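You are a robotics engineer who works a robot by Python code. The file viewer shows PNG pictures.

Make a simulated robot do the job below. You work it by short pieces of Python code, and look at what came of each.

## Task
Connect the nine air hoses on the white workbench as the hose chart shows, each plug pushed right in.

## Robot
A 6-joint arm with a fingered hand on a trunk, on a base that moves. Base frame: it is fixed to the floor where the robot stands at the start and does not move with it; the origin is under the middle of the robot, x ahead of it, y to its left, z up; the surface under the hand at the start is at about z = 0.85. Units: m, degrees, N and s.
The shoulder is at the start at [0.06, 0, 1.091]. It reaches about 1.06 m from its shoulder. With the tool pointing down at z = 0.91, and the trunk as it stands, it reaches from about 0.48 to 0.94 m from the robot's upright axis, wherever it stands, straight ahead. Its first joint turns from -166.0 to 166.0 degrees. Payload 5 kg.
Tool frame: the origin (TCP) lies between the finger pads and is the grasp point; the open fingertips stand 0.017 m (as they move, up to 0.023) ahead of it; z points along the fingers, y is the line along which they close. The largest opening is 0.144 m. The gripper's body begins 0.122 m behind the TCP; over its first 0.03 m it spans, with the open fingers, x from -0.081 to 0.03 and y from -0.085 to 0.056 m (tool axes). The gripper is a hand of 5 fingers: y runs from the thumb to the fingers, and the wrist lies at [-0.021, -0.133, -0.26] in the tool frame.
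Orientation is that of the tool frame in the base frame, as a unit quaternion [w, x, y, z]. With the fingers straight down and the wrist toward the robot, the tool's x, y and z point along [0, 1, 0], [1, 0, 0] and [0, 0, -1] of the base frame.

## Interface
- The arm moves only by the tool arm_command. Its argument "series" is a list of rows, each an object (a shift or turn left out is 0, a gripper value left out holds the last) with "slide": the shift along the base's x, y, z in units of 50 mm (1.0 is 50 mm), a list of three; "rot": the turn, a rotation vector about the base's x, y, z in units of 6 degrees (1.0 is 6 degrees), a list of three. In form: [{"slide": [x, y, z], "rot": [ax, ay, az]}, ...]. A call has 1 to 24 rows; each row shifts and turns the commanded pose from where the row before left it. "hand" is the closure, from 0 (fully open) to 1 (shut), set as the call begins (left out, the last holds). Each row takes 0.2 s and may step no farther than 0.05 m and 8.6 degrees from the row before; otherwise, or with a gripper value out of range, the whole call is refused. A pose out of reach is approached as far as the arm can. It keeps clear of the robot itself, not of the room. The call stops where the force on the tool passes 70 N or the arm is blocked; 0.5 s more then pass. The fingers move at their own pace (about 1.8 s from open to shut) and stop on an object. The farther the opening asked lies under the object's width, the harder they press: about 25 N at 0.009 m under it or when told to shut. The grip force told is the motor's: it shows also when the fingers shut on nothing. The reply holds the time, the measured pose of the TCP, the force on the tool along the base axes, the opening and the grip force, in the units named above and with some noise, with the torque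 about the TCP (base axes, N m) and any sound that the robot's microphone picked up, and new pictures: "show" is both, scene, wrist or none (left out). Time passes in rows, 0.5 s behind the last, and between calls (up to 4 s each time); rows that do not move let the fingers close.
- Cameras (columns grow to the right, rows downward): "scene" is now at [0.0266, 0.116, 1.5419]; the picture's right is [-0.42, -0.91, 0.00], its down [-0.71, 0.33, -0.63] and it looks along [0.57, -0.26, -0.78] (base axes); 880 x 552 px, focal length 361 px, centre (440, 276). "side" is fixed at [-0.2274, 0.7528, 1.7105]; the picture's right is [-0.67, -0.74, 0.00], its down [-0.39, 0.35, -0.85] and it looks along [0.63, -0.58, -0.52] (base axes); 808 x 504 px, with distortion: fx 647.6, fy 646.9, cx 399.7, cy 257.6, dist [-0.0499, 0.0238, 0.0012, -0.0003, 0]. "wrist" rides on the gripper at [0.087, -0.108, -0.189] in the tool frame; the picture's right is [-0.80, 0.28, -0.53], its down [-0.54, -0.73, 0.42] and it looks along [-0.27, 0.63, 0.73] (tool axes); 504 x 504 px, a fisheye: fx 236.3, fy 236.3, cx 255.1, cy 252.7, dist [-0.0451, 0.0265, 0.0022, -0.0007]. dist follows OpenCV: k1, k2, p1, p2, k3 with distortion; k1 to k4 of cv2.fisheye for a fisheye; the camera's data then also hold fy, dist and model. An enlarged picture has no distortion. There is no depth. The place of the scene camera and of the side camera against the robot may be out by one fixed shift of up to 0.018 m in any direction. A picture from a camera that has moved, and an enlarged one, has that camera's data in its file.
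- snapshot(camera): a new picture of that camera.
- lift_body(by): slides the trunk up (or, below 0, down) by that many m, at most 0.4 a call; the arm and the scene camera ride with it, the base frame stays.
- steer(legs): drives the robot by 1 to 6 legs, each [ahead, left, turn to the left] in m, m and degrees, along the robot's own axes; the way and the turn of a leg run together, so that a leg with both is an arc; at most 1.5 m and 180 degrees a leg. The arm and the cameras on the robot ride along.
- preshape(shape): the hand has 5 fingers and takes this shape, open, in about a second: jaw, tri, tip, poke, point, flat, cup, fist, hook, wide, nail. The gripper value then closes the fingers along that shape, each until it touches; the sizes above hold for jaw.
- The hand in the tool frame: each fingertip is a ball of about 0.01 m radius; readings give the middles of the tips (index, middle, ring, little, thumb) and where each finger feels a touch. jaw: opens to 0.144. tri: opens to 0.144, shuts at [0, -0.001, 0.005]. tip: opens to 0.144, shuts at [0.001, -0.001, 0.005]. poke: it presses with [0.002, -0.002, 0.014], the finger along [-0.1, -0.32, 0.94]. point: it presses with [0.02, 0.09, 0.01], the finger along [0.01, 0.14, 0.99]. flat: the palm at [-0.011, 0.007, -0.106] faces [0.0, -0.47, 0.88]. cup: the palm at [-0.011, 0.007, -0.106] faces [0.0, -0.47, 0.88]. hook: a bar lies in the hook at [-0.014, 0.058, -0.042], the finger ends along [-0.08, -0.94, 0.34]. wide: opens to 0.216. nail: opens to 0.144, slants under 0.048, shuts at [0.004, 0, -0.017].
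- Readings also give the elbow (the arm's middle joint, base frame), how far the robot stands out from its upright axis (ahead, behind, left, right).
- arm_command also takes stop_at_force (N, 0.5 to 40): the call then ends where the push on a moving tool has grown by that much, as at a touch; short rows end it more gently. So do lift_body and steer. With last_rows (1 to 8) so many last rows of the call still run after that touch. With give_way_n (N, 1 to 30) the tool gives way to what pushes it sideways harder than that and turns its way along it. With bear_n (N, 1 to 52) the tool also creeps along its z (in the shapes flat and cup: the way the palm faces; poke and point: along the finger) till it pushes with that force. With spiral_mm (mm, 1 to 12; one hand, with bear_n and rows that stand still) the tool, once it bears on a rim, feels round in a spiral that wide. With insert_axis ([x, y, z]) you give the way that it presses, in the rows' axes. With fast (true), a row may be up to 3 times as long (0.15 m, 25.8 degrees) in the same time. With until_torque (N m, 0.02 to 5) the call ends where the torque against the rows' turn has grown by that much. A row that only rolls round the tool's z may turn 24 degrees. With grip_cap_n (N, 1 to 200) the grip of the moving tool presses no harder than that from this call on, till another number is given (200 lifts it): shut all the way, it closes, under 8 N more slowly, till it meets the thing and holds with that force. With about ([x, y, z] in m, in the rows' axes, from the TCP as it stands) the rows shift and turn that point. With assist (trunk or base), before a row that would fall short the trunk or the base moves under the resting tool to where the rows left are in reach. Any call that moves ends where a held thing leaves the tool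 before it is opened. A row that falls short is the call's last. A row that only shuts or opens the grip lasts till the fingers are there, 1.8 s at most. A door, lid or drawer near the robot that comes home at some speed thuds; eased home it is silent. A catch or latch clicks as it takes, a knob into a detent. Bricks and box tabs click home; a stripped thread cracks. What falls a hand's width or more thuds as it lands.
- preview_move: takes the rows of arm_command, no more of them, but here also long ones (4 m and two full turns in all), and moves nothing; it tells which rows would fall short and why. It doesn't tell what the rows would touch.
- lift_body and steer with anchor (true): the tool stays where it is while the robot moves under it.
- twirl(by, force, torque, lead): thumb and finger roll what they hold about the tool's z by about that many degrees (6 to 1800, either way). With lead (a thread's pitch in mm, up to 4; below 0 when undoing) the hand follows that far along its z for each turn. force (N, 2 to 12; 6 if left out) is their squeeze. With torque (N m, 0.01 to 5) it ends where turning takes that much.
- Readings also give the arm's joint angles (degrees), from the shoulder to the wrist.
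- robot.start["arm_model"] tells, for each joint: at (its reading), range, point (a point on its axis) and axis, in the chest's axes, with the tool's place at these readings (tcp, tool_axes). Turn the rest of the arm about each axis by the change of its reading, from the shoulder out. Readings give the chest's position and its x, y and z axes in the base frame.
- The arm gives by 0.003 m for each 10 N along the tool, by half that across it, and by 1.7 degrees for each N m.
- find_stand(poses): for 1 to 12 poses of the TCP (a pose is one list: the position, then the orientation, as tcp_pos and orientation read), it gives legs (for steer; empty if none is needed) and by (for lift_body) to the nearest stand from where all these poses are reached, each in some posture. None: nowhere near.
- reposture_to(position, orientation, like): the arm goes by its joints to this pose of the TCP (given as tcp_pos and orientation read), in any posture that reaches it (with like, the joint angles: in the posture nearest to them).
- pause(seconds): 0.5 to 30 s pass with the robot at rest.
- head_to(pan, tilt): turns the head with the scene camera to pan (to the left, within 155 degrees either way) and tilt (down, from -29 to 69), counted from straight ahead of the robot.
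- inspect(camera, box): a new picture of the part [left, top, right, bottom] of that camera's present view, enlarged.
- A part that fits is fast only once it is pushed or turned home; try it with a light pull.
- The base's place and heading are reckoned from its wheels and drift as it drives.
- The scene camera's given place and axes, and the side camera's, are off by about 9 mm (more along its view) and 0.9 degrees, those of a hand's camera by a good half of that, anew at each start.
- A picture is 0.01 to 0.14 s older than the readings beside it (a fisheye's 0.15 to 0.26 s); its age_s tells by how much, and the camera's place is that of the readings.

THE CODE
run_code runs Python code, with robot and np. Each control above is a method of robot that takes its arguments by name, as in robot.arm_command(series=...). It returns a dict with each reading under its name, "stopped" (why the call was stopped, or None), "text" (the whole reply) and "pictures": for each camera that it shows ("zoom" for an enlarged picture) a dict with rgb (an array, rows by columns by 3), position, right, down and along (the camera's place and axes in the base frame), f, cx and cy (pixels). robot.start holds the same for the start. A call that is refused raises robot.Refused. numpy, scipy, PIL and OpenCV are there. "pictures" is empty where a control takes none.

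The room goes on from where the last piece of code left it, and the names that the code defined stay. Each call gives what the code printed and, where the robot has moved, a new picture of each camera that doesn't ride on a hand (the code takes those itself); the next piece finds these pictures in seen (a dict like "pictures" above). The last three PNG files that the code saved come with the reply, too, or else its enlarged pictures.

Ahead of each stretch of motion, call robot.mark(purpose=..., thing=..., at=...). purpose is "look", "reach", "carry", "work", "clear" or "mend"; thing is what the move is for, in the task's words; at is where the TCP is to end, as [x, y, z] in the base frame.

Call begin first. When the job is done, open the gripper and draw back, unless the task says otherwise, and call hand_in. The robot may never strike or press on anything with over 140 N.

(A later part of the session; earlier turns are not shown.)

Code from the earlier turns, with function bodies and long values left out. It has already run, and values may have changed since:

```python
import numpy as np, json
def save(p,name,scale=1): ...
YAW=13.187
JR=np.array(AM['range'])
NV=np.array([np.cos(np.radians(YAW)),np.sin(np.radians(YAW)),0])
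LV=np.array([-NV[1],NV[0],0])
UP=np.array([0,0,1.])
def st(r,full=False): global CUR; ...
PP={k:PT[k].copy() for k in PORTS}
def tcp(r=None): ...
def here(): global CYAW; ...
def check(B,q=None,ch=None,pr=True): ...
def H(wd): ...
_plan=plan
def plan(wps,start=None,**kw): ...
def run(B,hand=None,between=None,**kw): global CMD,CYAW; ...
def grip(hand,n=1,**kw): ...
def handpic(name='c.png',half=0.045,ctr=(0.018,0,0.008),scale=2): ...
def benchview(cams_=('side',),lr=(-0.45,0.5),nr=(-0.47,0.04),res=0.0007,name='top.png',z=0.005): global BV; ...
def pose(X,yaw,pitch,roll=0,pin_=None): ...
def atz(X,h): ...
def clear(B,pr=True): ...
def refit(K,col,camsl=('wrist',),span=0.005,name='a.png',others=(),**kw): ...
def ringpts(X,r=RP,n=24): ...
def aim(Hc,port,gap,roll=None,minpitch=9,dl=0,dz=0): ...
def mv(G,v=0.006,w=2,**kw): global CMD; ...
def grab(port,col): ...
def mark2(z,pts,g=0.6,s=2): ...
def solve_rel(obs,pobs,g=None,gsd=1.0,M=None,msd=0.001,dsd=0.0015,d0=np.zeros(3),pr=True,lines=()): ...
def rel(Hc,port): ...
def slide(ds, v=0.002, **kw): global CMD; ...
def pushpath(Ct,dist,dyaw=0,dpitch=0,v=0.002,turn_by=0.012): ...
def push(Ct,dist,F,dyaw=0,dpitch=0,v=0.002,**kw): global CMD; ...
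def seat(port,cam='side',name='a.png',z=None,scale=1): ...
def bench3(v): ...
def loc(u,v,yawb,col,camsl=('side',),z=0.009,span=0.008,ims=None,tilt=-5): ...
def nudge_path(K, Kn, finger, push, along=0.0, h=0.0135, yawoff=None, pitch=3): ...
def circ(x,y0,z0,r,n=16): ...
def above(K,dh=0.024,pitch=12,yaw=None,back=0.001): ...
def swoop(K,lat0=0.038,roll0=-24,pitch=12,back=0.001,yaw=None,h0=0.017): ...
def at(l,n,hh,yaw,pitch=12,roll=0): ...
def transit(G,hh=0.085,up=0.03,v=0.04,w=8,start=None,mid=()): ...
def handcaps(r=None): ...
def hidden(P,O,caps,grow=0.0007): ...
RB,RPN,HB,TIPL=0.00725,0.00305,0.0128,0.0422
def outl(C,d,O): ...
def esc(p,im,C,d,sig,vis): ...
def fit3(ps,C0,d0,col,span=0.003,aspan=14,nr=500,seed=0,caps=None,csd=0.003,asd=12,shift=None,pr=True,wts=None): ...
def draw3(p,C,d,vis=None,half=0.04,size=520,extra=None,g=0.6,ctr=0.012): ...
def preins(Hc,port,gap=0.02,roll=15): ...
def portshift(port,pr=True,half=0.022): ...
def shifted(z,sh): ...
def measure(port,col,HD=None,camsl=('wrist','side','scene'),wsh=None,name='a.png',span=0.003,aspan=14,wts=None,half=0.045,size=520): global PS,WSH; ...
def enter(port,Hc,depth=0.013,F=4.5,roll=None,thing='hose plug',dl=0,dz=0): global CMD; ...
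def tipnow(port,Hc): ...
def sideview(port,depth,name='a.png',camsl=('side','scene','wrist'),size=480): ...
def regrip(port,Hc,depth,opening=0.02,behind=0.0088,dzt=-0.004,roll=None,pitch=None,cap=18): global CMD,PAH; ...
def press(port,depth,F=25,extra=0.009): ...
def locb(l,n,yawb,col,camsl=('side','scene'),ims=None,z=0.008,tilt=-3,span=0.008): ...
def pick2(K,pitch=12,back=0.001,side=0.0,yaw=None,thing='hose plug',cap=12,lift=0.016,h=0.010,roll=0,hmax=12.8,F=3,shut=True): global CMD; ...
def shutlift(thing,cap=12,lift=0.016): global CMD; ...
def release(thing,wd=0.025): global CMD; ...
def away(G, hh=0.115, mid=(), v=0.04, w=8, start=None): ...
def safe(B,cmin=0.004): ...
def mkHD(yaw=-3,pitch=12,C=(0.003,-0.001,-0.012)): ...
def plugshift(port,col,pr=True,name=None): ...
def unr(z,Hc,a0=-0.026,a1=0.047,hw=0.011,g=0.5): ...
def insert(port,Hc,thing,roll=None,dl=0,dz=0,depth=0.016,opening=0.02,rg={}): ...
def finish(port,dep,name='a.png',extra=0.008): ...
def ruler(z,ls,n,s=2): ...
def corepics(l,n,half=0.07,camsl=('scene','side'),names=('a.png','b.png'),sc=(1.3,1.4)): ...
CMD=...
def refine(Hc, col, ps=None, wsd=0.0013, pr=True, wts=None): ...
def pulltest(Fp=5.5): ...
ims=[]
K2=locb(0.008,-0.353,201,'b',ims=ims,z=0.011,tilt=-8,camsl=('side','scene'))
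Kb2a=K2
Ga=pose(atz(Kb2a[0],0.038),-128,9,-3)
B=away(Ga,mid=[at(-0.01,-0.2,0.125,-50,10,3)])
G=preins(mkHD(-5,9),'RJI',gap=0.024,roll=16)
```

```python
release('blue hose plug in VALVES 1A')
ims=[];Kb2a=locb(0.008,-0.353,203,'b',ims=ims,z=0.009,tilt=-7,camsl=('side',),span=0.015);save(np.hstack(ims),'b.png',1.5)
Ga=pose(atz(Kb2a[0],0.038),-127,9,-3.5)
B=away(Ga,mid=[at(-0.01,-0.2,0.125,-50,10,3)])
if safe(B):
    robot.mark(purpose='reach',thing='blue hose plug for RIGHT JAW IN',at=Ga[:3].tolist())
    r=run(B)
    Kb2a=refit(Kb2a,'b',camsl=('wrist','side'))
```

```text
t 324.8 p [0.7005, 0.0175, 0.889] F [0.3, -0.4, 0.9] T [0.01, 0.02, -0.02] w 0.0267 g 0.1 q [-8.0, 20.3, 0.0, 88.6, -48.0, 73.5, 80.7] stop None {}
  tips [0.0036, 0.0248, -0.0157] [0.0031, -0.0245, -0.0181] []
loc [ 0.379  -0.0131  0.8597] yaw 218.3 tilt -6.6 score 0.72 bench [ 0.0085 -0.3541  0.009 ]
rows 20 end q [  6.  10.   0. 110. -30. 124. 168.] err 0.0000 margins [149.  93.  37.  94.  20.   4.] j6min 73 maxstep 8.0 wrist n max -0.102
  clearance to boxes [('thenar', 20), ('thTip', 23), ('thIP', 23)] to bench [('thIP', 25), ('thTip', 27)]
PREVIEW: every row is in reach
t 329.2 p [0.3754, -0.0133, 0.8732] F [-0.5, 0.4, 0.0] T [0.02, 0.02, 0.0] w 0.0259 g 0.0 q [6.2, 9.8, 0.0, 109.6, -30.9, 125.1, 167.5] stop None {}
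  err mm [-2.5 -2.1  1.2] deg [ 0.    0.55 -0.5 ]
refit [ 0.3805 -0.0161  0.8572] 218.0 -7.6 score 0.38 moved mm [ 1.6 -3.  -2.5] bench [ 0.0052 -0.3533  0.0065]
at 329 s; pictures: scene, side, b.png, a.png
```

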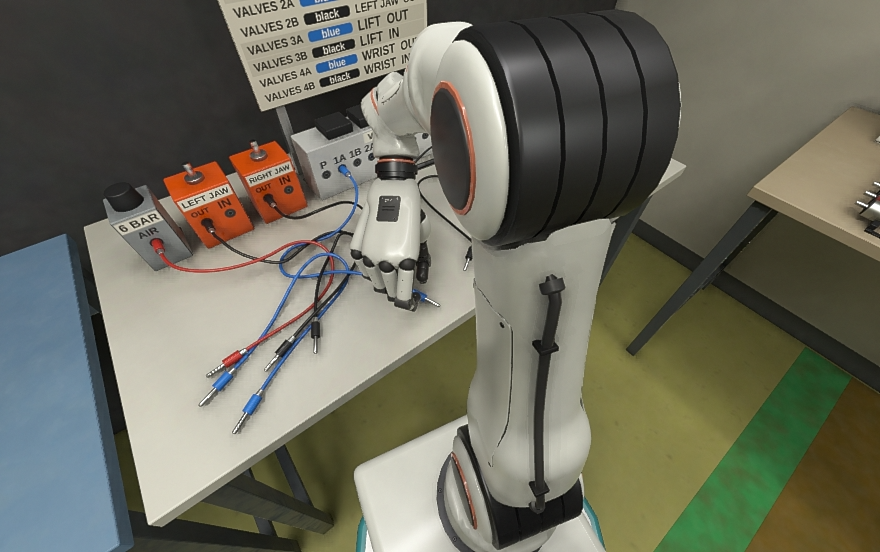

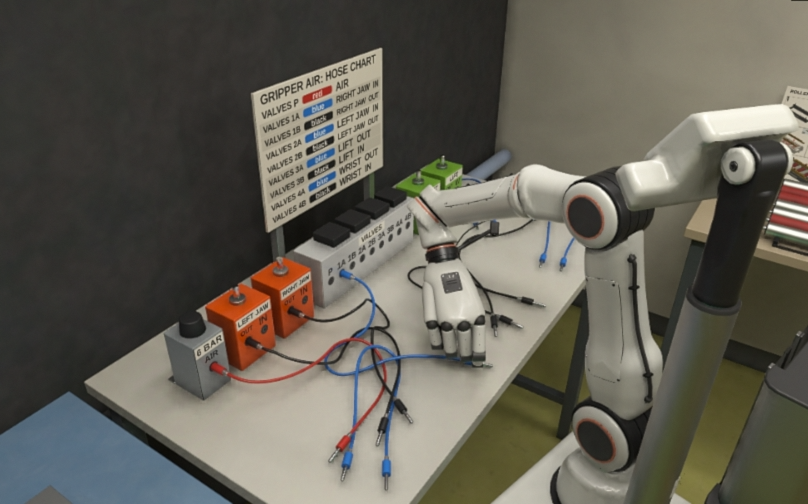

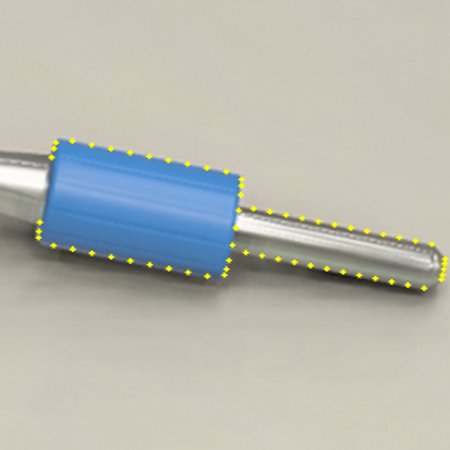

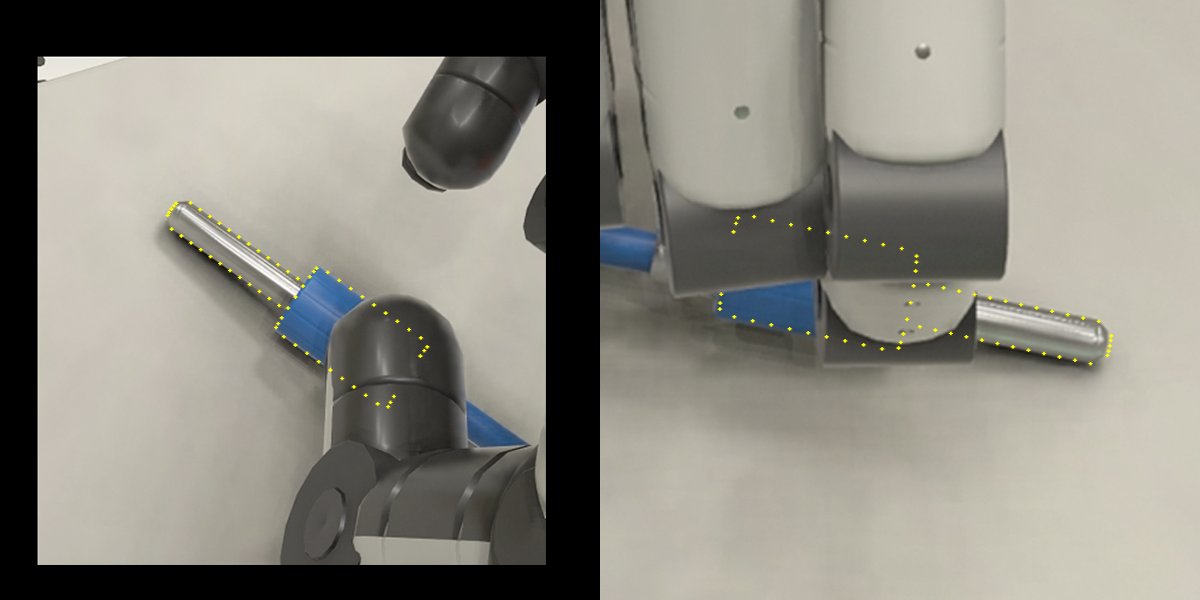

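```python
Kb2a=refit((atz(Kb2a[0],0.0078),218,-6),'b',name=None)
ok=pick2(Kb2a,pitch=8.5,back=0.001,yaw=-127.3,roll=-3,thing='blue hose plug for RIGHT JAW IN',hmax=13.5)
handpic('b.png',half=0.04,ctr=(0.012,-0.005,-0.012),scale=1)
```

```text
refit [ 0.3809 -0.0168  0.8585] 217.3 -8.5 score 0.50 moved mm [ 0.4 -0.7  0. ] bench [ 0.0044 -0.3531  0.0078]
t 331.7 p [0.3804, -0.0117, 0.8441] F [-0.1, 0.2, 0.3] T [0.01, -0.03, -0.01] w 0.026 g 0.0 q [6.6, 11.5, 0.0, 111.3, -26.4, 117.8, 170.4] stop stopped in row 9: the force on the tool changed by as much as was asked; the commanded pose now lies on the row's line, as far along as the tool got {}
  tip heights [11.1, 10.5] pinch off [-0.6  2.5]
t 333.8 p [0.3815, -0.0126, 0.8439] F [0.9, -0.7, 2.0] T [-0.01, -0.05, -0.02] w 0.0086 g 4.9 q [6.6, 11.5, 0.0, 111.4, -26.2, 117.5, 170.6] stop None {'touch': [[0.005, 0.0035, -0.0153], None, None, None, [-0.0002, -0.0144, -0.0137]]}
  tips [0.0051, 0.0123, -0.0165] [0.0033, -0.0173, -0.0192] ['touch: [[0.005, 0.0035, -0.0153], -, -, -, [-0.0002, -0.0144, -0.0137]]']
t 334.7 p [0.3826, -0.0126, 0.8581] F [-0.3, -0.5, -0.5] T [-0.02, 0.01, -0.01] w 0.0063 g 12.0 q [6.6, 10.6, 0.0, 110.3, -27.8, 120.5, 169.3] stop None {'touch': [[0.0051, 0.0056, -0.0138], None, None, None, [0.0026, -0.01, -0.0168]]}
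  >> ['touch: [[0.0051, 0.0056, -0.0138], -, -, -, [0.0026, -0.01, -0.0168]]']
  err mm [ 1.1  0.  -1.8] deg [ 0.1  -0.06 -0.11]
at 335 s; pictures: scene, side, a.png, b.png
```

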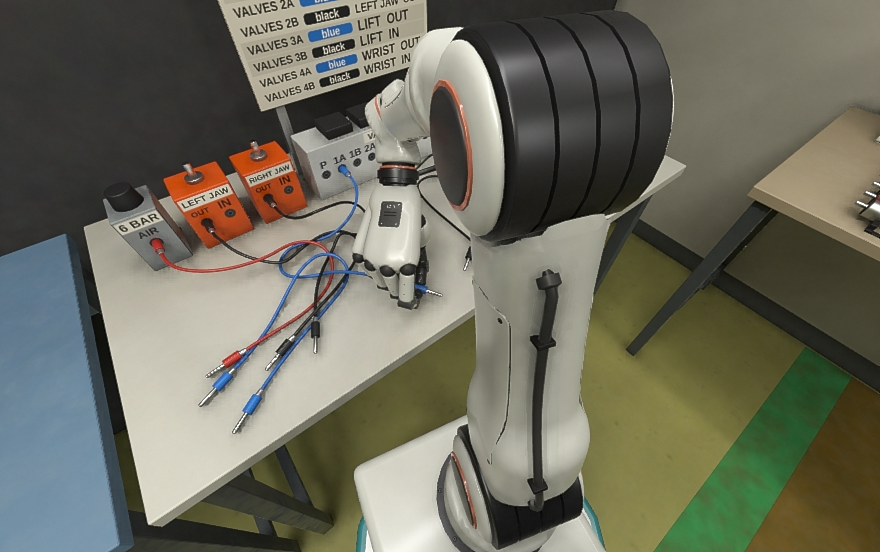

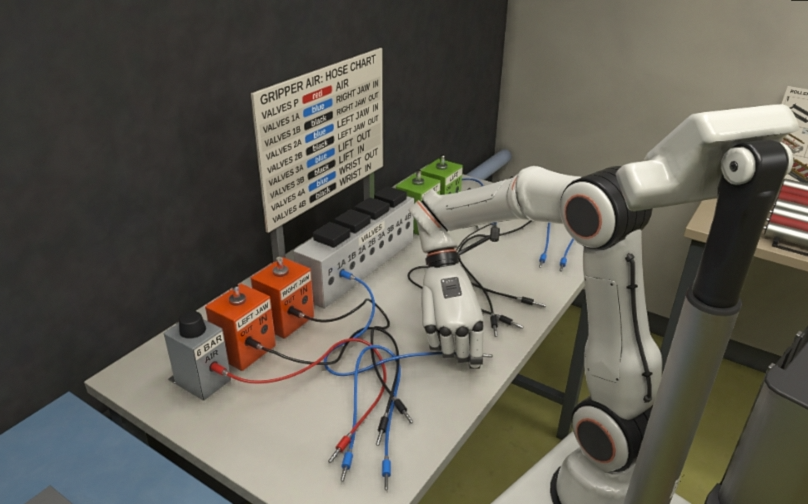

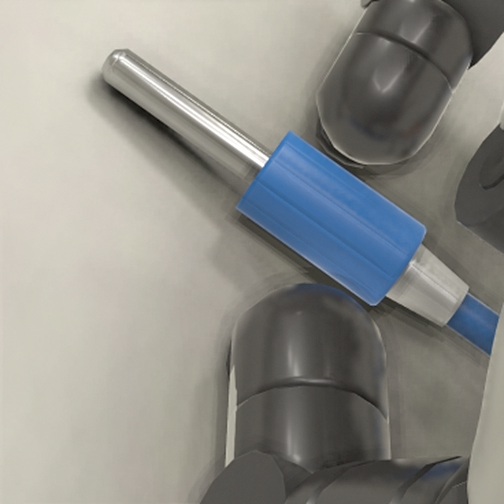

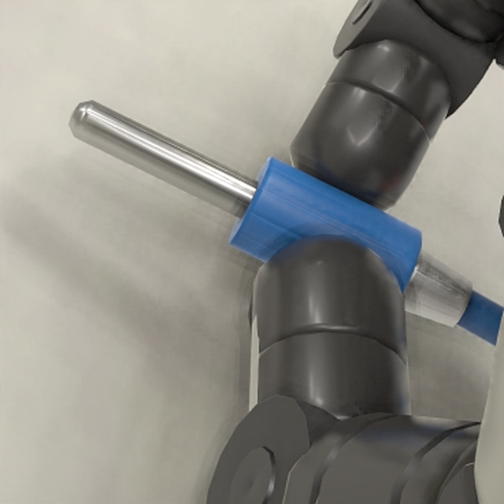

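```python
HD=mkHD(-2,9,C=(0.003,-0.002,-0.016))
G=preins(HD,'RJI',gap=0.026,roll=16);print(G)
W=[at(-0.022,-0.305,0.06,-105,10,0),at(-0.015,-0.215,0.11,-58,12,6),at(0.04,-0.125,0.122,-12,11,13),G+np.r_[-0.010*NV+0.028*UP-0.004*LV,-2,0,0],G]
B=plan(W,v=0.022,w=6)
if safe(B):
    robot.mark(purpose='carry',thing='blue hose plug to RIGHT JAW IN',at=G[:3].tolist())
    r=run(B,grip_cap_n=14)
    sh,sc,_=plugshift('RJO','k',name='b.png')
    Hc=measure('RJI','b',HD,camsl=('wrist','side','scene'),wsh=sh if sc>0.3 else np.zeros(3))
```

```text
[ 0.6386  0.13    0.8925 11.0994  8.4266 15.99  ]
rows 26 end q [-19.  16.   0.  93. -47.  81.  87.] err 0.0000 margins [145.  93.  36. 100.  30.   3.] j6min 81 maxstep 5.0 wrist n max -0.125
  clearance to boxes [('thenar', 51), ('ixMCP', 56), ('thIP', 56)] to bench [('thIP', 13), ('thTip', 14)]
PREVIEW: every row is in reach
t 337.7 p [0.5271, 0.0004, 0.9433] F [0.9, -0.4, -1.1] T [-0.04, -0.02, 0.01] w 0.0057 g 13.9 q [-13.5, 12.6, 0.0, 92.8, -63.9, 124.2, 119.8] stop None {'touch': [[0.0046, 0.0051, -0.015], None, None, None, [0.0023, -0.0099, -0.0168]]}
  >> ['touch: [[0.0046, 0.0051, -0.015], -, -, -, [0.0023, -0.0099, -0.0168]]']
t 340.9 p [0.6388, 0.1322, 0.8886] F [0.4, -0.6, 0.3] T [-0.02, -0.02, -0.01] w 0.0056 g 14.2 q [-18.9, 16.6, 0.0, 92.6, -46.4, 81.1, 86.6] stop None {'touch': [[0.0041, 0.0047, -0.0153], None, None, None, [0.0027, -0.0105, -0.0159]]}
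  >> ['touch: [[0.0041, 0.0047, -0.0153], -, -, -, [0.0027, -0.0105, -0.0159]]']
  err mm [ 0.2  2.2 -3.9] deg [-0.17 -0.23  0.25]
plugshift RJO n -0.1 s 1.9 score 0.75 n,l,z [-0.1  1.9 -0.1]
   side port off l 0.0 z -0.2 (0.99)
fit3 C [ 0.0053 -0.0013 -0.0149] yaw -0.6 pitch 14.1 scores [0.66, 0.18, 0.41] alt []
  tip n,l,z [-23.1   1.5  -9. ] axis yaw 0.0 tilt -5.5
at 341 s; pictures: scene, side, b.png, a.png
```

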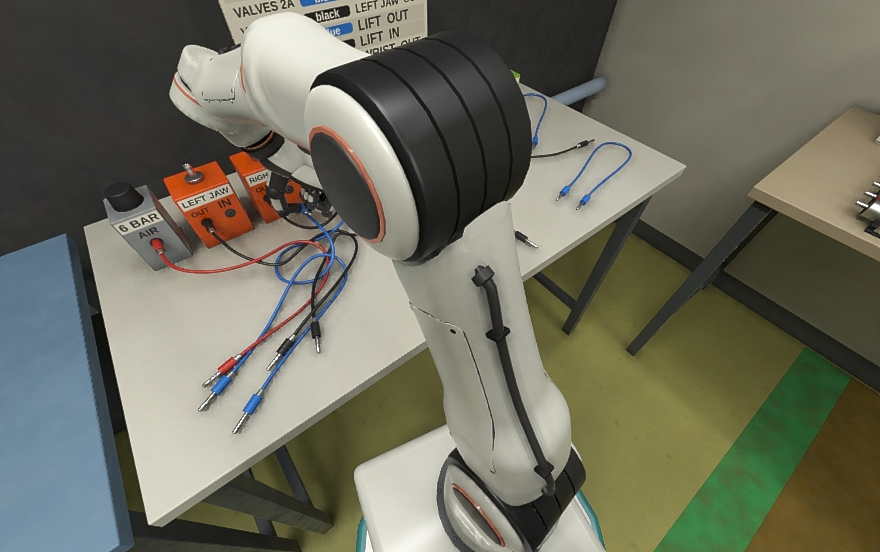

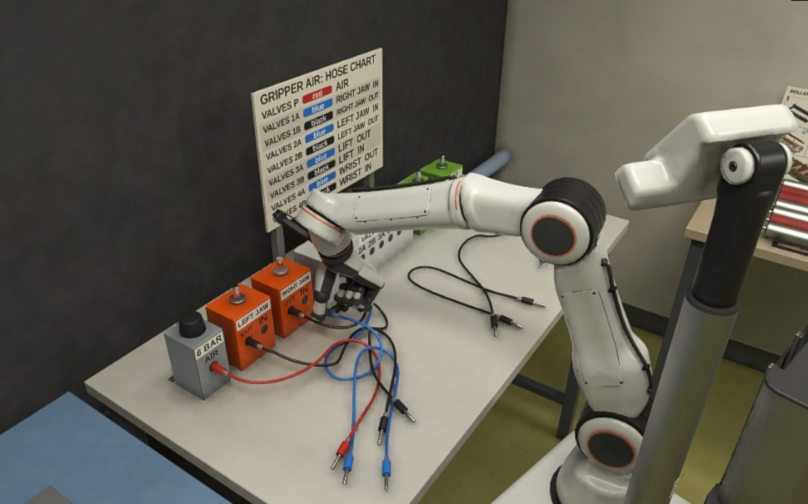

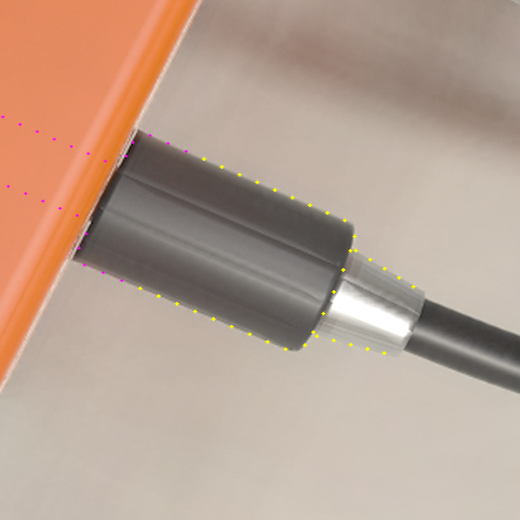

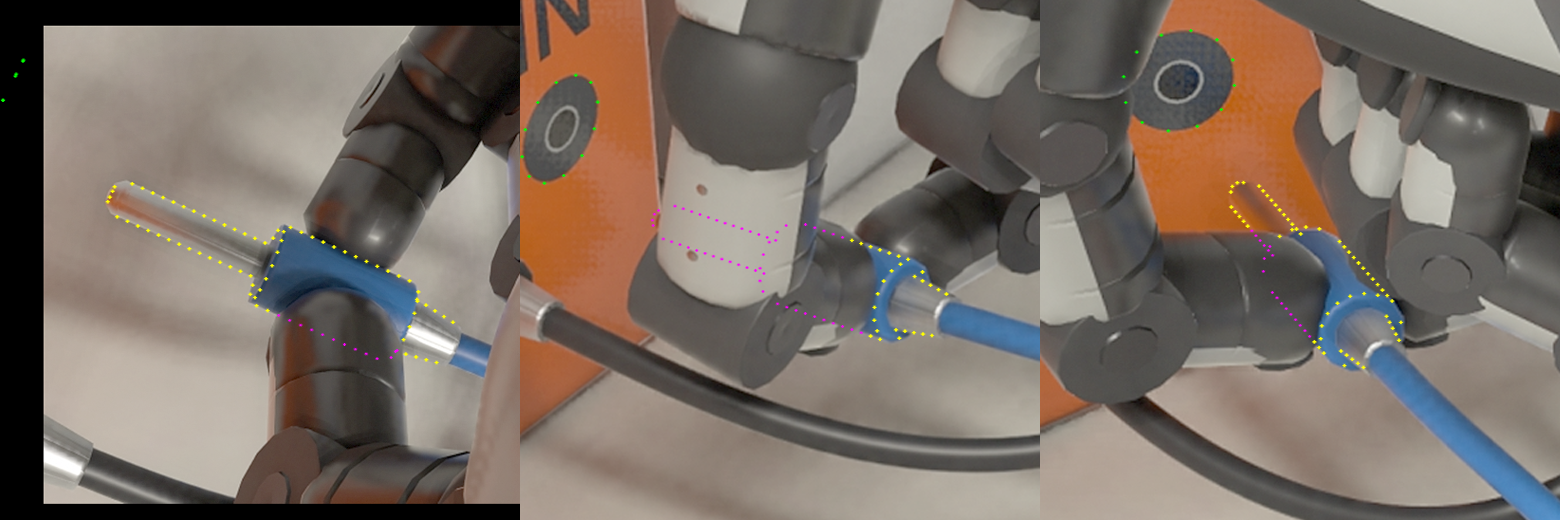

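```python
Hn=refine(Hc,'b',wsd=0.0006);Hn['e']=rel(Hn,'RJI')
if np.linalg.norm(Hn['tipw']-Hc['tipw'])<0.0012:
    dep=insert('RJI',Hc,'blue hose plug',roll=17);print(dep)
else: save(np.vstack([unr(z,Hn) for z in Hn['ps']]),'a.png')
```

```text
refine C [ 0.0053 -0.0016 -0.0151] yaw -0.2 pitch 14.6 wrist shift n,l,z [-0.7  0.1  0.2] scores [0.53, 0.22, 0.43]
  tip n,l,z [-23.8   1.5  -8.9] axis yaw -0.3 tilt -6.1
t 344.0 p [0.6768, 0.1384, 0.8957] F [-2.4, -1.0, 1.0] T [0.02, 0.0, -0.02] w 0.0057 g 13.9 q [-18.4, 18.4, 0.0, 90.3, -45.1, 74.8, 90.7] stop None {'touch': [[0.0041, 0.0045, -0.0149], None, None, None, [0.0029, -0.01, -0.0163]]}
  >> ['touch: [[0.0041, 0.0045, -0.0149], -, -, -, [0.0029, -0.01, -0.0163]]']
  err mm [-1.6 -1.7  2.4] deg [ 0.25  0.34 -0.05]
  tip n,l,z [14.  -1.2  2.6] F n,l,z [-2.6 -0.4  1. ]
t 346.2 p [0.6575, 0.1382, 0.888] F [-0.3, -0.4, 0.4] T [-0.01, -0.02, -0.02] w 0.0208 g 0.1 q [-19.0, 15.8, 0.0, 94.8, -45.1, 73.3, 93.2] stop None {}
  err mm [ 0.1  2.  -1.9] deg [ 0.11 -0.09 -0.06]
t 348.2 p [0.6579, 0.1381, 0.8884] F [-2.6, 0.2, -2.2] T [0.0, -0.02, -0.04] w 0.0005 g 17.6 q [-19.0, 16.0, 0.0, 94.5, -45.2, 73.6, 93.0] stop None {'touch': [[0.0077, 0.0044, -0.0186], None, None, None, [0.0065, -0.0047, -0.0215]]}
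  tips [0.0056, 0.0092, -0.0163] [0.0033, -0.0123, -0.0183] ['touch: [[0.0077, 0.0044, -0.0186], -, -, -, [0.0065, -0.0047, -0.0215]]']
0.013992432262883357
at 348 s; pictures: scene, side, b.png
```

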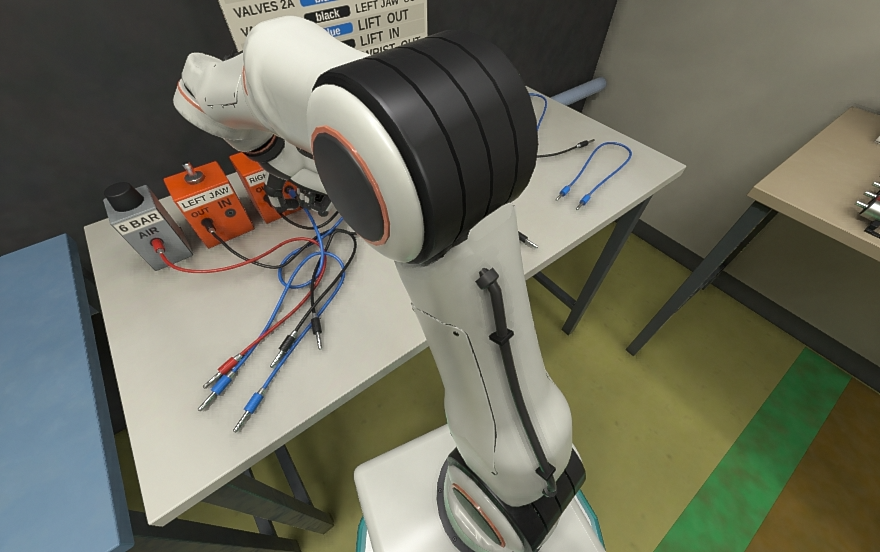

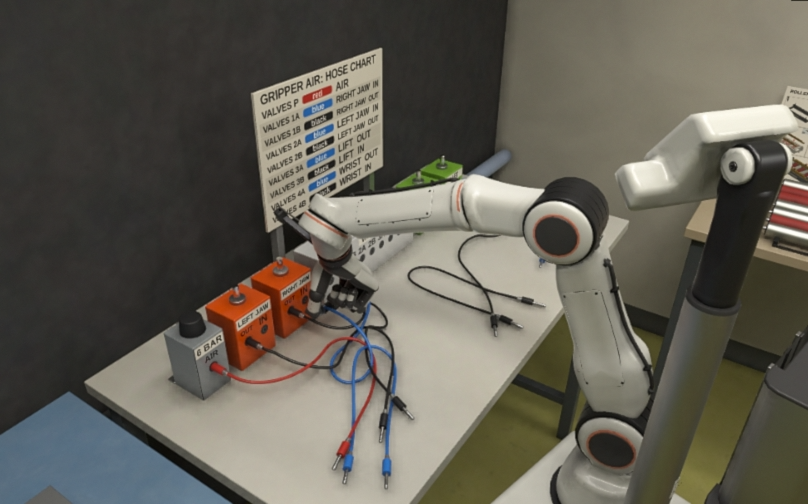

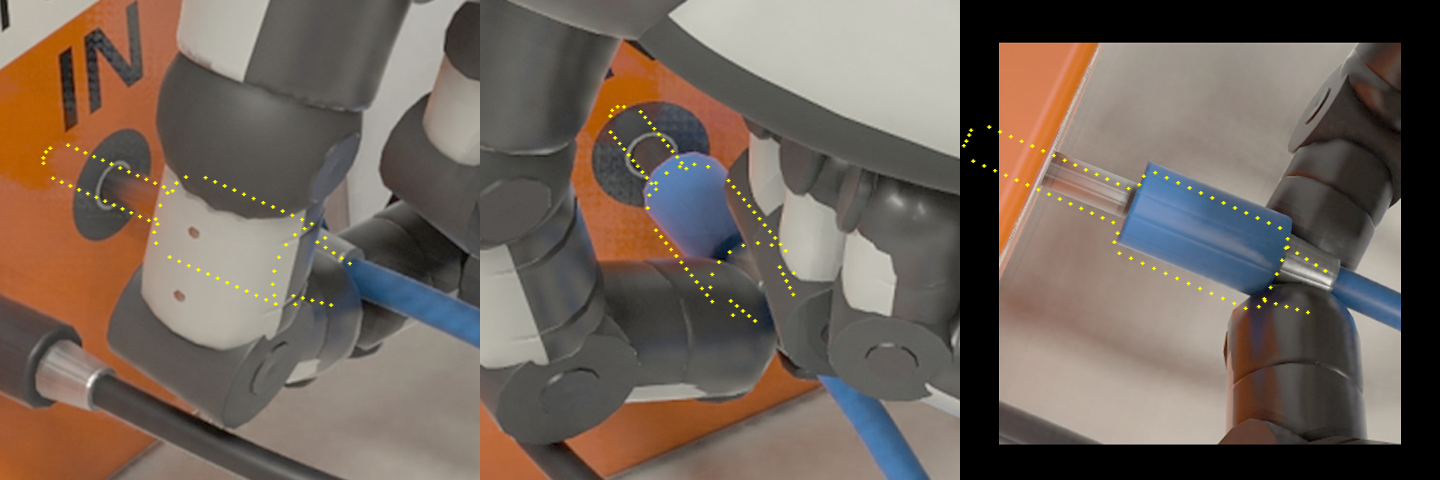

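```python
sn=finish('RJI',dep-0.0005)
```

```text
t 350.0 p [0.6625, 0.1393, 0.8873] F [-7.5, 2.1, 0.5] T [-0.03, -0.14, -0.07] w 0.0 g 17.9 q [-19.1, 17.0, 0.0, 93.5, -45.5, 74.2, 94.0] stop stopped in row 6: the force on the tool changed by as much as was asked; the commanded pose now lies on the row's line, as far along as the tool got {'touch': [[0.0095, 0.0044, -0.019], None, None, None, [0.0056, -0.0035, -0.0221]]}
  >> ['touch: [[0.0095, 0.0044, -0.019], -, -, -, [0.0056, -0.0035, -0.0221]]']
  moved n,l,z [ 4.6  0.1 -1.1] F n,l,z [-6.8  3.8  0.5]
  pinch n -44.2
snap False
at 350 s; pictures: scene, side, a.png
```

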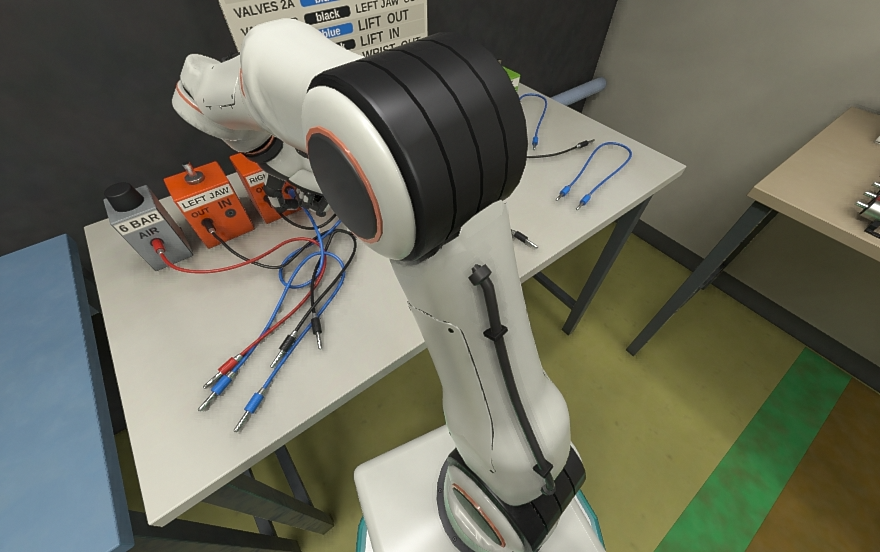

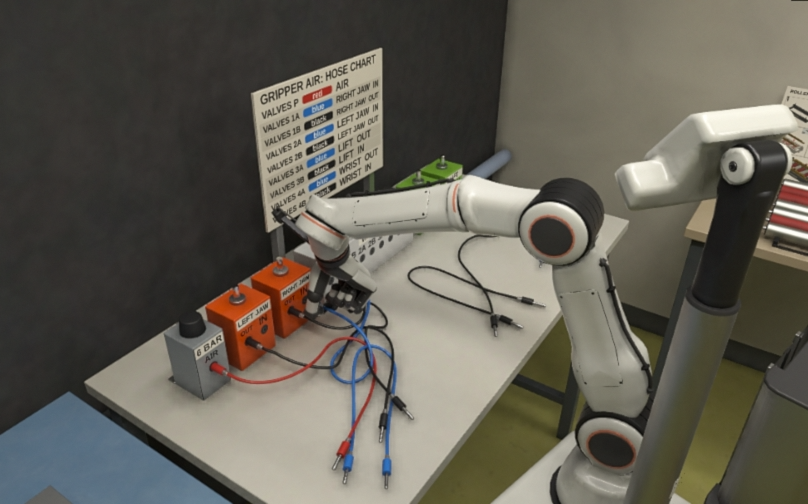

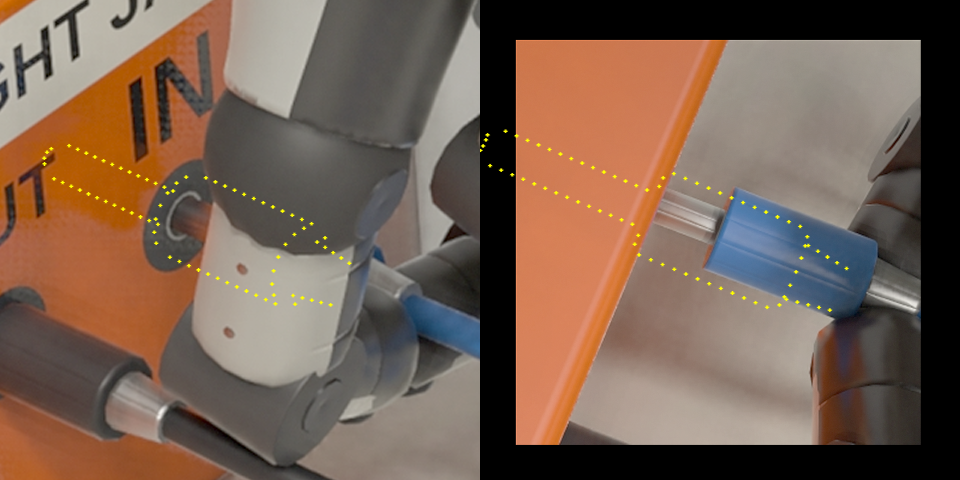

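```python
sh,sc,_=plugshift('RJO','k',name='c.png')
p,R=tcp();Cw=PP['RJI']+(0.017-TIPL)*NV
HDx=dict(C=R.T@(Cw-p),d=R.T@NV)
Hx=measure('RJI','b',HDx,camsl=('wrist','side','scene'),wsh=sh)
for a in (0.0,):
    X=PP['RJI']+(0.017-TIPL-HB-0.0088)*NV;print('port axis at pinch in tool',R.T@(X+sh-p),'plug axis',R.T@(Hx['Cw']-0.0216*Hx['dw']+sh-p))
print(CUR['fingertips'],here())
```

```text
plugshift RJO n -0.8 s 0.9 score 0.78 n,l,z [-0.7  0.9  0. ]
fit3 C [ 0.0246 -0.0001 -0.0175] yaw -5.0 pitch 13.3 scores [0.55, 0.08, 0.23] alt []
  tip n,l,z [18.2  0.5  2. ] axis yaw 2.4 tilt 2.1
port axis at pinch in tool [ 0.0014 -0.0011 -0.0224] plug axis [ 0.0028  0.001  -0.0224]
[[0.0049, 0.0075, -0.0158], [-0.0125, -0.0042, -0.0837], [-0.0353, -0.0066, -0.093], [-0.0526, -0.0081, -0.1003], [0.0017, -0.0113, -0.0189]] [ 0.6625  0.1393  0.8873 10.9878 14.0107 17.0454]
at 350 s; pictures: c.png, a.png
```

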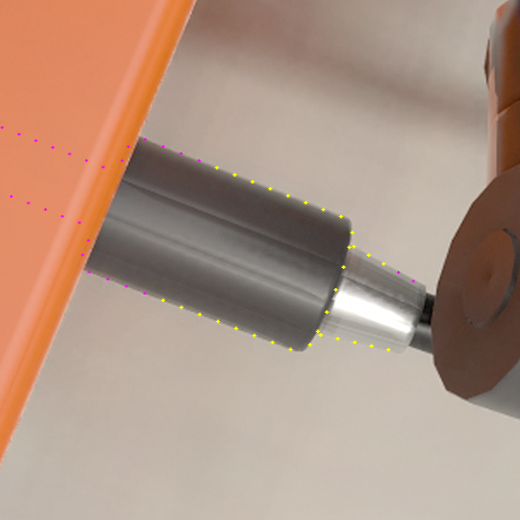

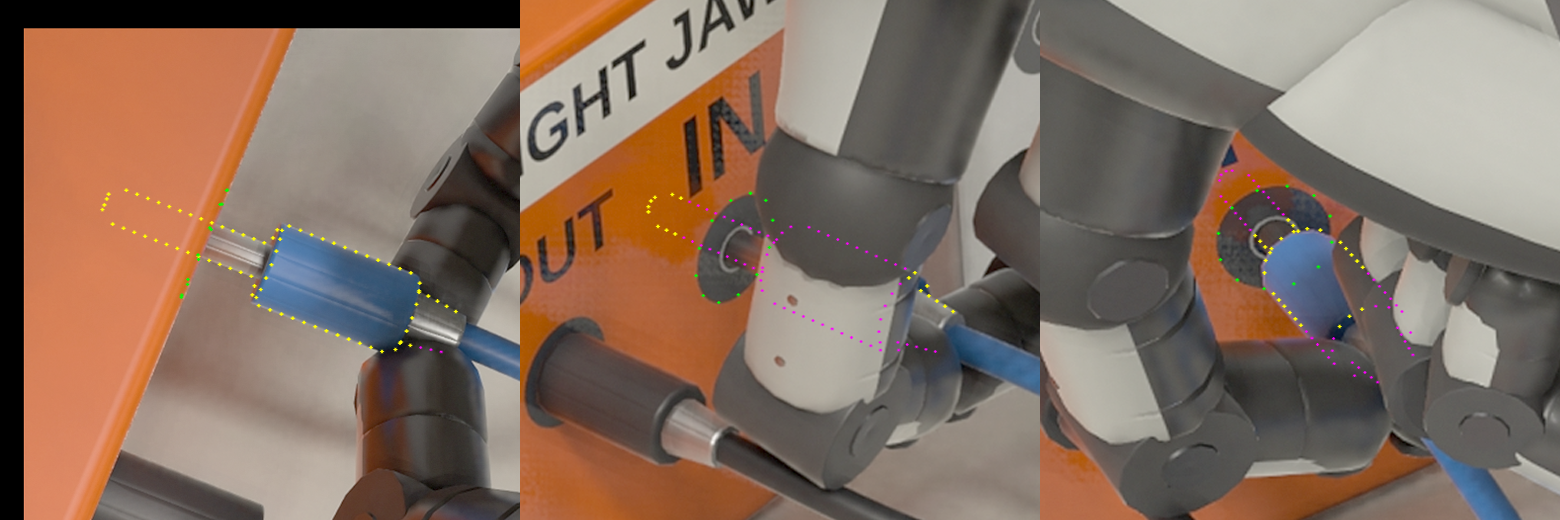

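```python
def regrip(port,Hc,depth,opening=0.02,behind=0.0088,zt=-0.016,roll=None,pitch=None,cap=18,yt=-0.002,sh=np.zeros(3)):
    global CMD,PAH
    m=here();PAH=np.array([0.004,yt,zt])
    X=PP[port]+sh+(depth-TIPL-HB-behind)*NV;G=pose(X,YAW-1,np.clip(m[4],10,18) if pitch is None else pitch,m[5] if roll is None else roll,pin_=PAH);G[3]=m[3]+(G[3]-m[3]+180)%360-180
    B=_plan([G],start=m,v=0.008,w=4,nmin=2,ease=False);B=np.vstack([m,m,B])
    r=run(B,hand=H(opening),grip_cap_n=200);CMD=None
    r=grip(1.0,grip_cap_n=cap)
    p,R=tcp();print('  port axis in tool',(R.T@(X-p)).round(4))
    return r
robot.mark(purpose='mend',thing='blue hose plug in RIGHT JAW IN',at=(here()[:3]+[0,0,0.006]).tolist())
r=regrip('RJI',Hc,0.017,opening=0.016,sh=sh,zt=-0.0165)
sideview('RJI',0.017,name='b.png')
```

```text
t 353.3 p [0.6595, 0.1355, 0.8901] F [0.5, 0.3, -0.9] T [0.02, -0.02, -0.01] w 0.017 g 0.1 q [-18.7, 16.1, 0.0, 94.1, -45.3, 73.9, 92.0] stop None {}
  err mm [ 0.5 -0.7 -1.8] deg [ 0.26 -0.16 -0.37]
t 355.0 p [0.6594, 0.1356, 0.8899] F [-0.4, 0.1, 0.9] T [-0.05, 0.01, -0.04] w 0.0004 g 18.2 q [-18.7, 16.1, 0.0, 94.1, -45.3, 73.9, 92.1] stop None {'touch': [[0.0066, 0.0013, -0.0182], None, None, None, [0.0044, -0.0067, -0.0193]]}
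  tips [0.0049, 0.0072, -0.0156] [0.0035, -0.0157, -0.0187] ['touch: [[0.0066, 0.0013, -0.0182], -, -, -, [0.0044, -0.0067, -0.0193]]']
  port axis in tool [ 0.0042 -0.0032 -0.0183]
at 355 s; pictures: scene, side, b.png
```

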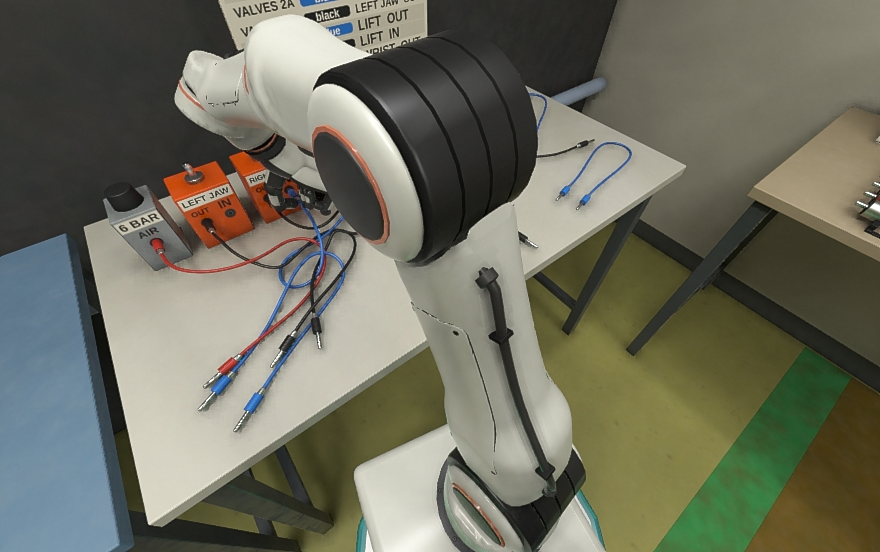

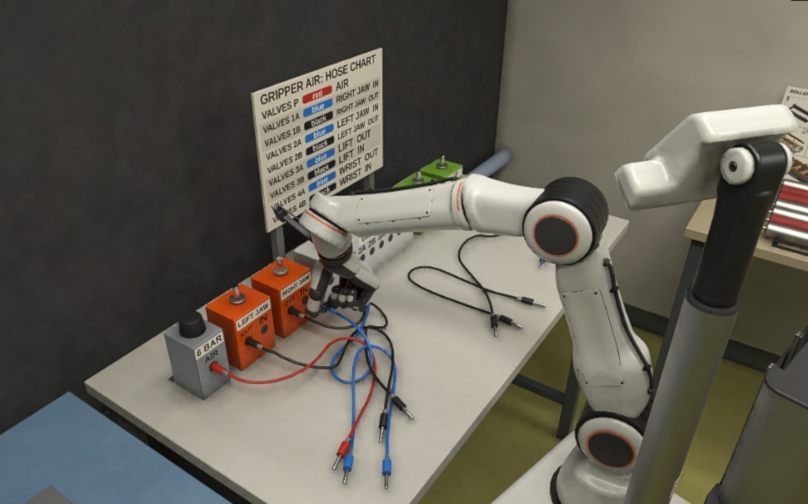

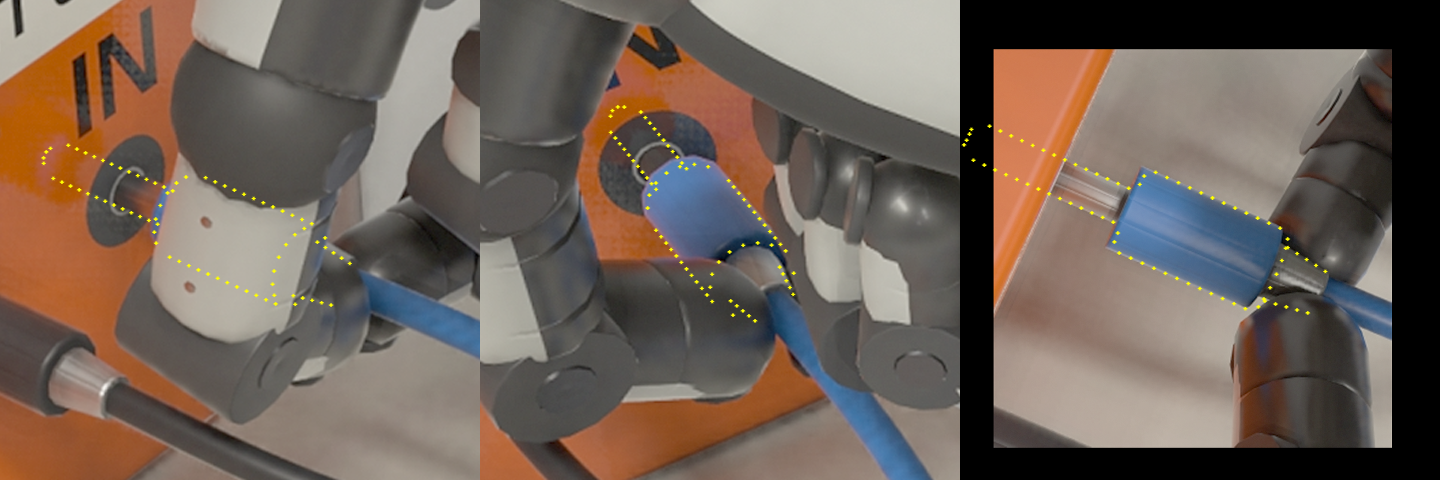

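```python
robot.mark(purpose='work',thing='blue hose plug into RIGHT JAW IN',at=(here()[:3]+0.016*NV).tolist())
sn=finish('RJI',0.0155)
```

```text
t 357.4 p [0.6711, 0.1373, 0.8895] F [-7.4, -2.7, 1.3] T [0.01, -0.04, -0.19] w 0.0 g 18.6 q [-18.6, 18.1, 0.0, 91.6, -45.3, 74.7, 92.0] stop stopped in row 8: the force on the tool changed by as much as was asked; the commanded pose now lies on the row's line, as far along as the tool got {'touch': [[0.0114, 0.001, -0.0168], None, None, None, [0.005, -0.0067, -0.0197]], 'heard': 'snap'}
  >> ['touch: [[0.0114, 0.001, -0.0168], -, -, -, [0.005, -0.0067, -0.0197]]', 'heard: snap']
  moved n,l,z [11.8 -1.  -0.4] F n,l,z [-7.8 -0.9  1.3]
  pinch n -35.5
snap True
t 358.0 p [0.6695, 0.1392, 0.8895] F [7.5, 0.7, -0.4] T [-0.01, 0.16, -0.08] w 0.0001 g 17.9 q [-18.6, 17.6, 0.0, 92.0, -45.3, 74.6, 91.7] stop None {'touch': [[0.0102, 0.0006, -0.0165], None, None, None, [0.0056, -0.0074, -0.0192]]}
  >> ['touch: [[0.0102, 0.0006, -0.0165], -, -, -, [0.0056, -0.0074, -0.0192]]']
  err mm [4.2 3.3 0. ] deg [ 0.23  0.03 -0.03]
  moved n,l,z [-1.1  2.2  0. ] F n,l,z [ 7.5 -1.  -0.4]
pull 7.5
at 358 s; pictures: scene, side, a.png
```

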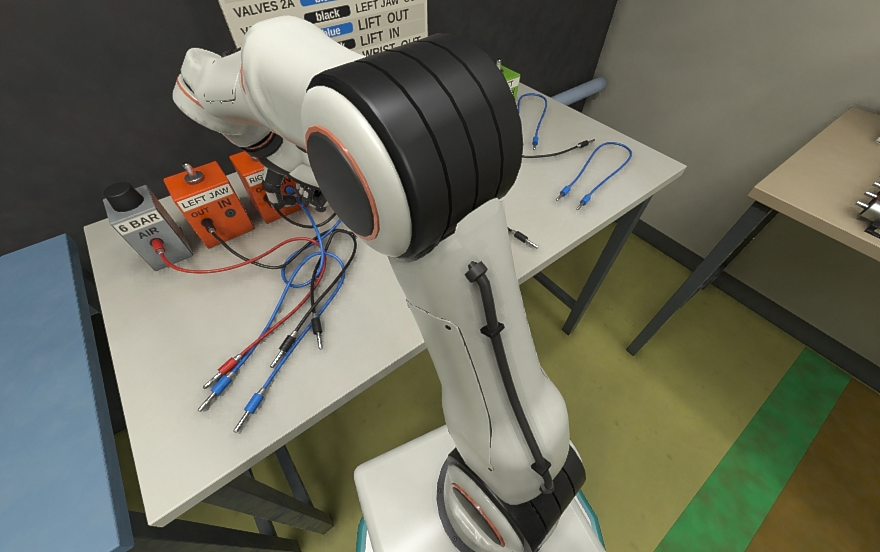

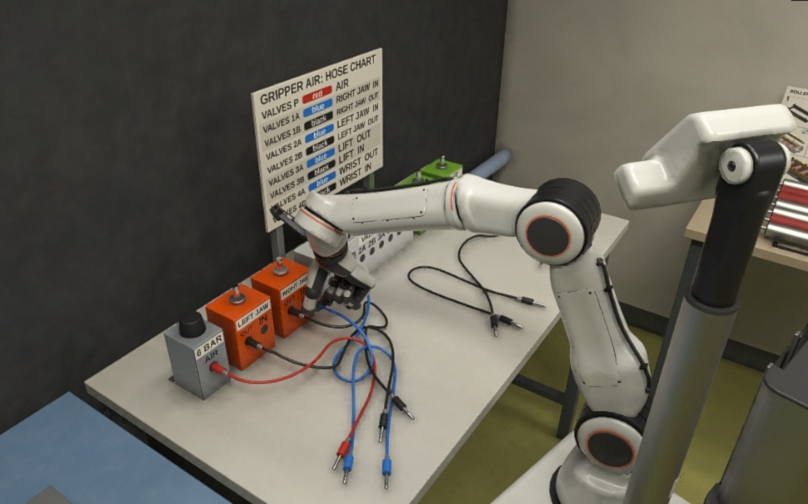

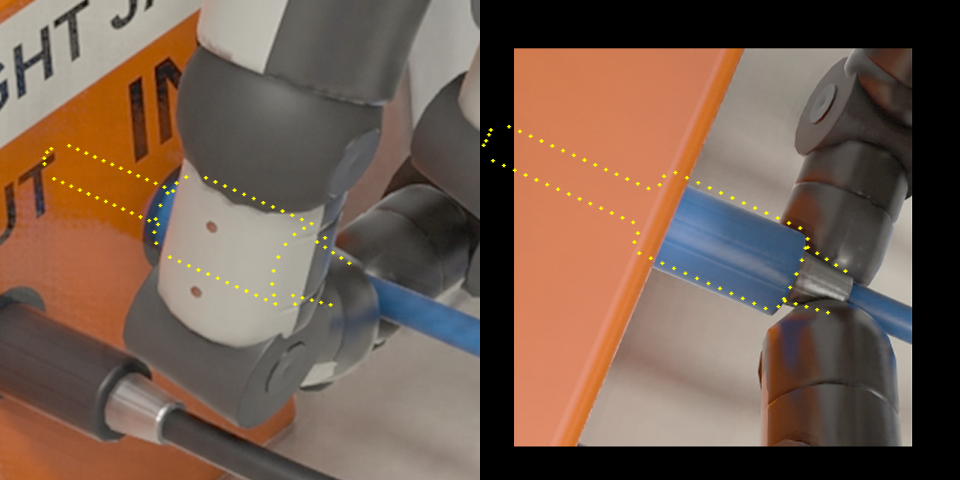

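```python
release('blue hose plug in RIGHT JAW IN')
o=benchview(('side','scene'),(-0.3,0.42),(-0.46,0.03),0.0006)
corepics(0.22,-0.3,half=0.1,names=('b.png',),sc=(1.2,))
```

```text
t 360.2 p [0.6698, 0.1395, 0.8893] F [-0.5, 0.1, 0.0] T [0.02, 0.03, 0.0] w 0.0252 g 0.1 q [-18.6, 17.9, 0.0, 91.8, -45.3, 74.6, 91.6] stop None {}
  tips [0.0026, 0.0229, -0.0149] [0.0027, -0.024, -0.0182] []
at 360 s; pictures: scene, side, top0.png, top1.png, b.png
```

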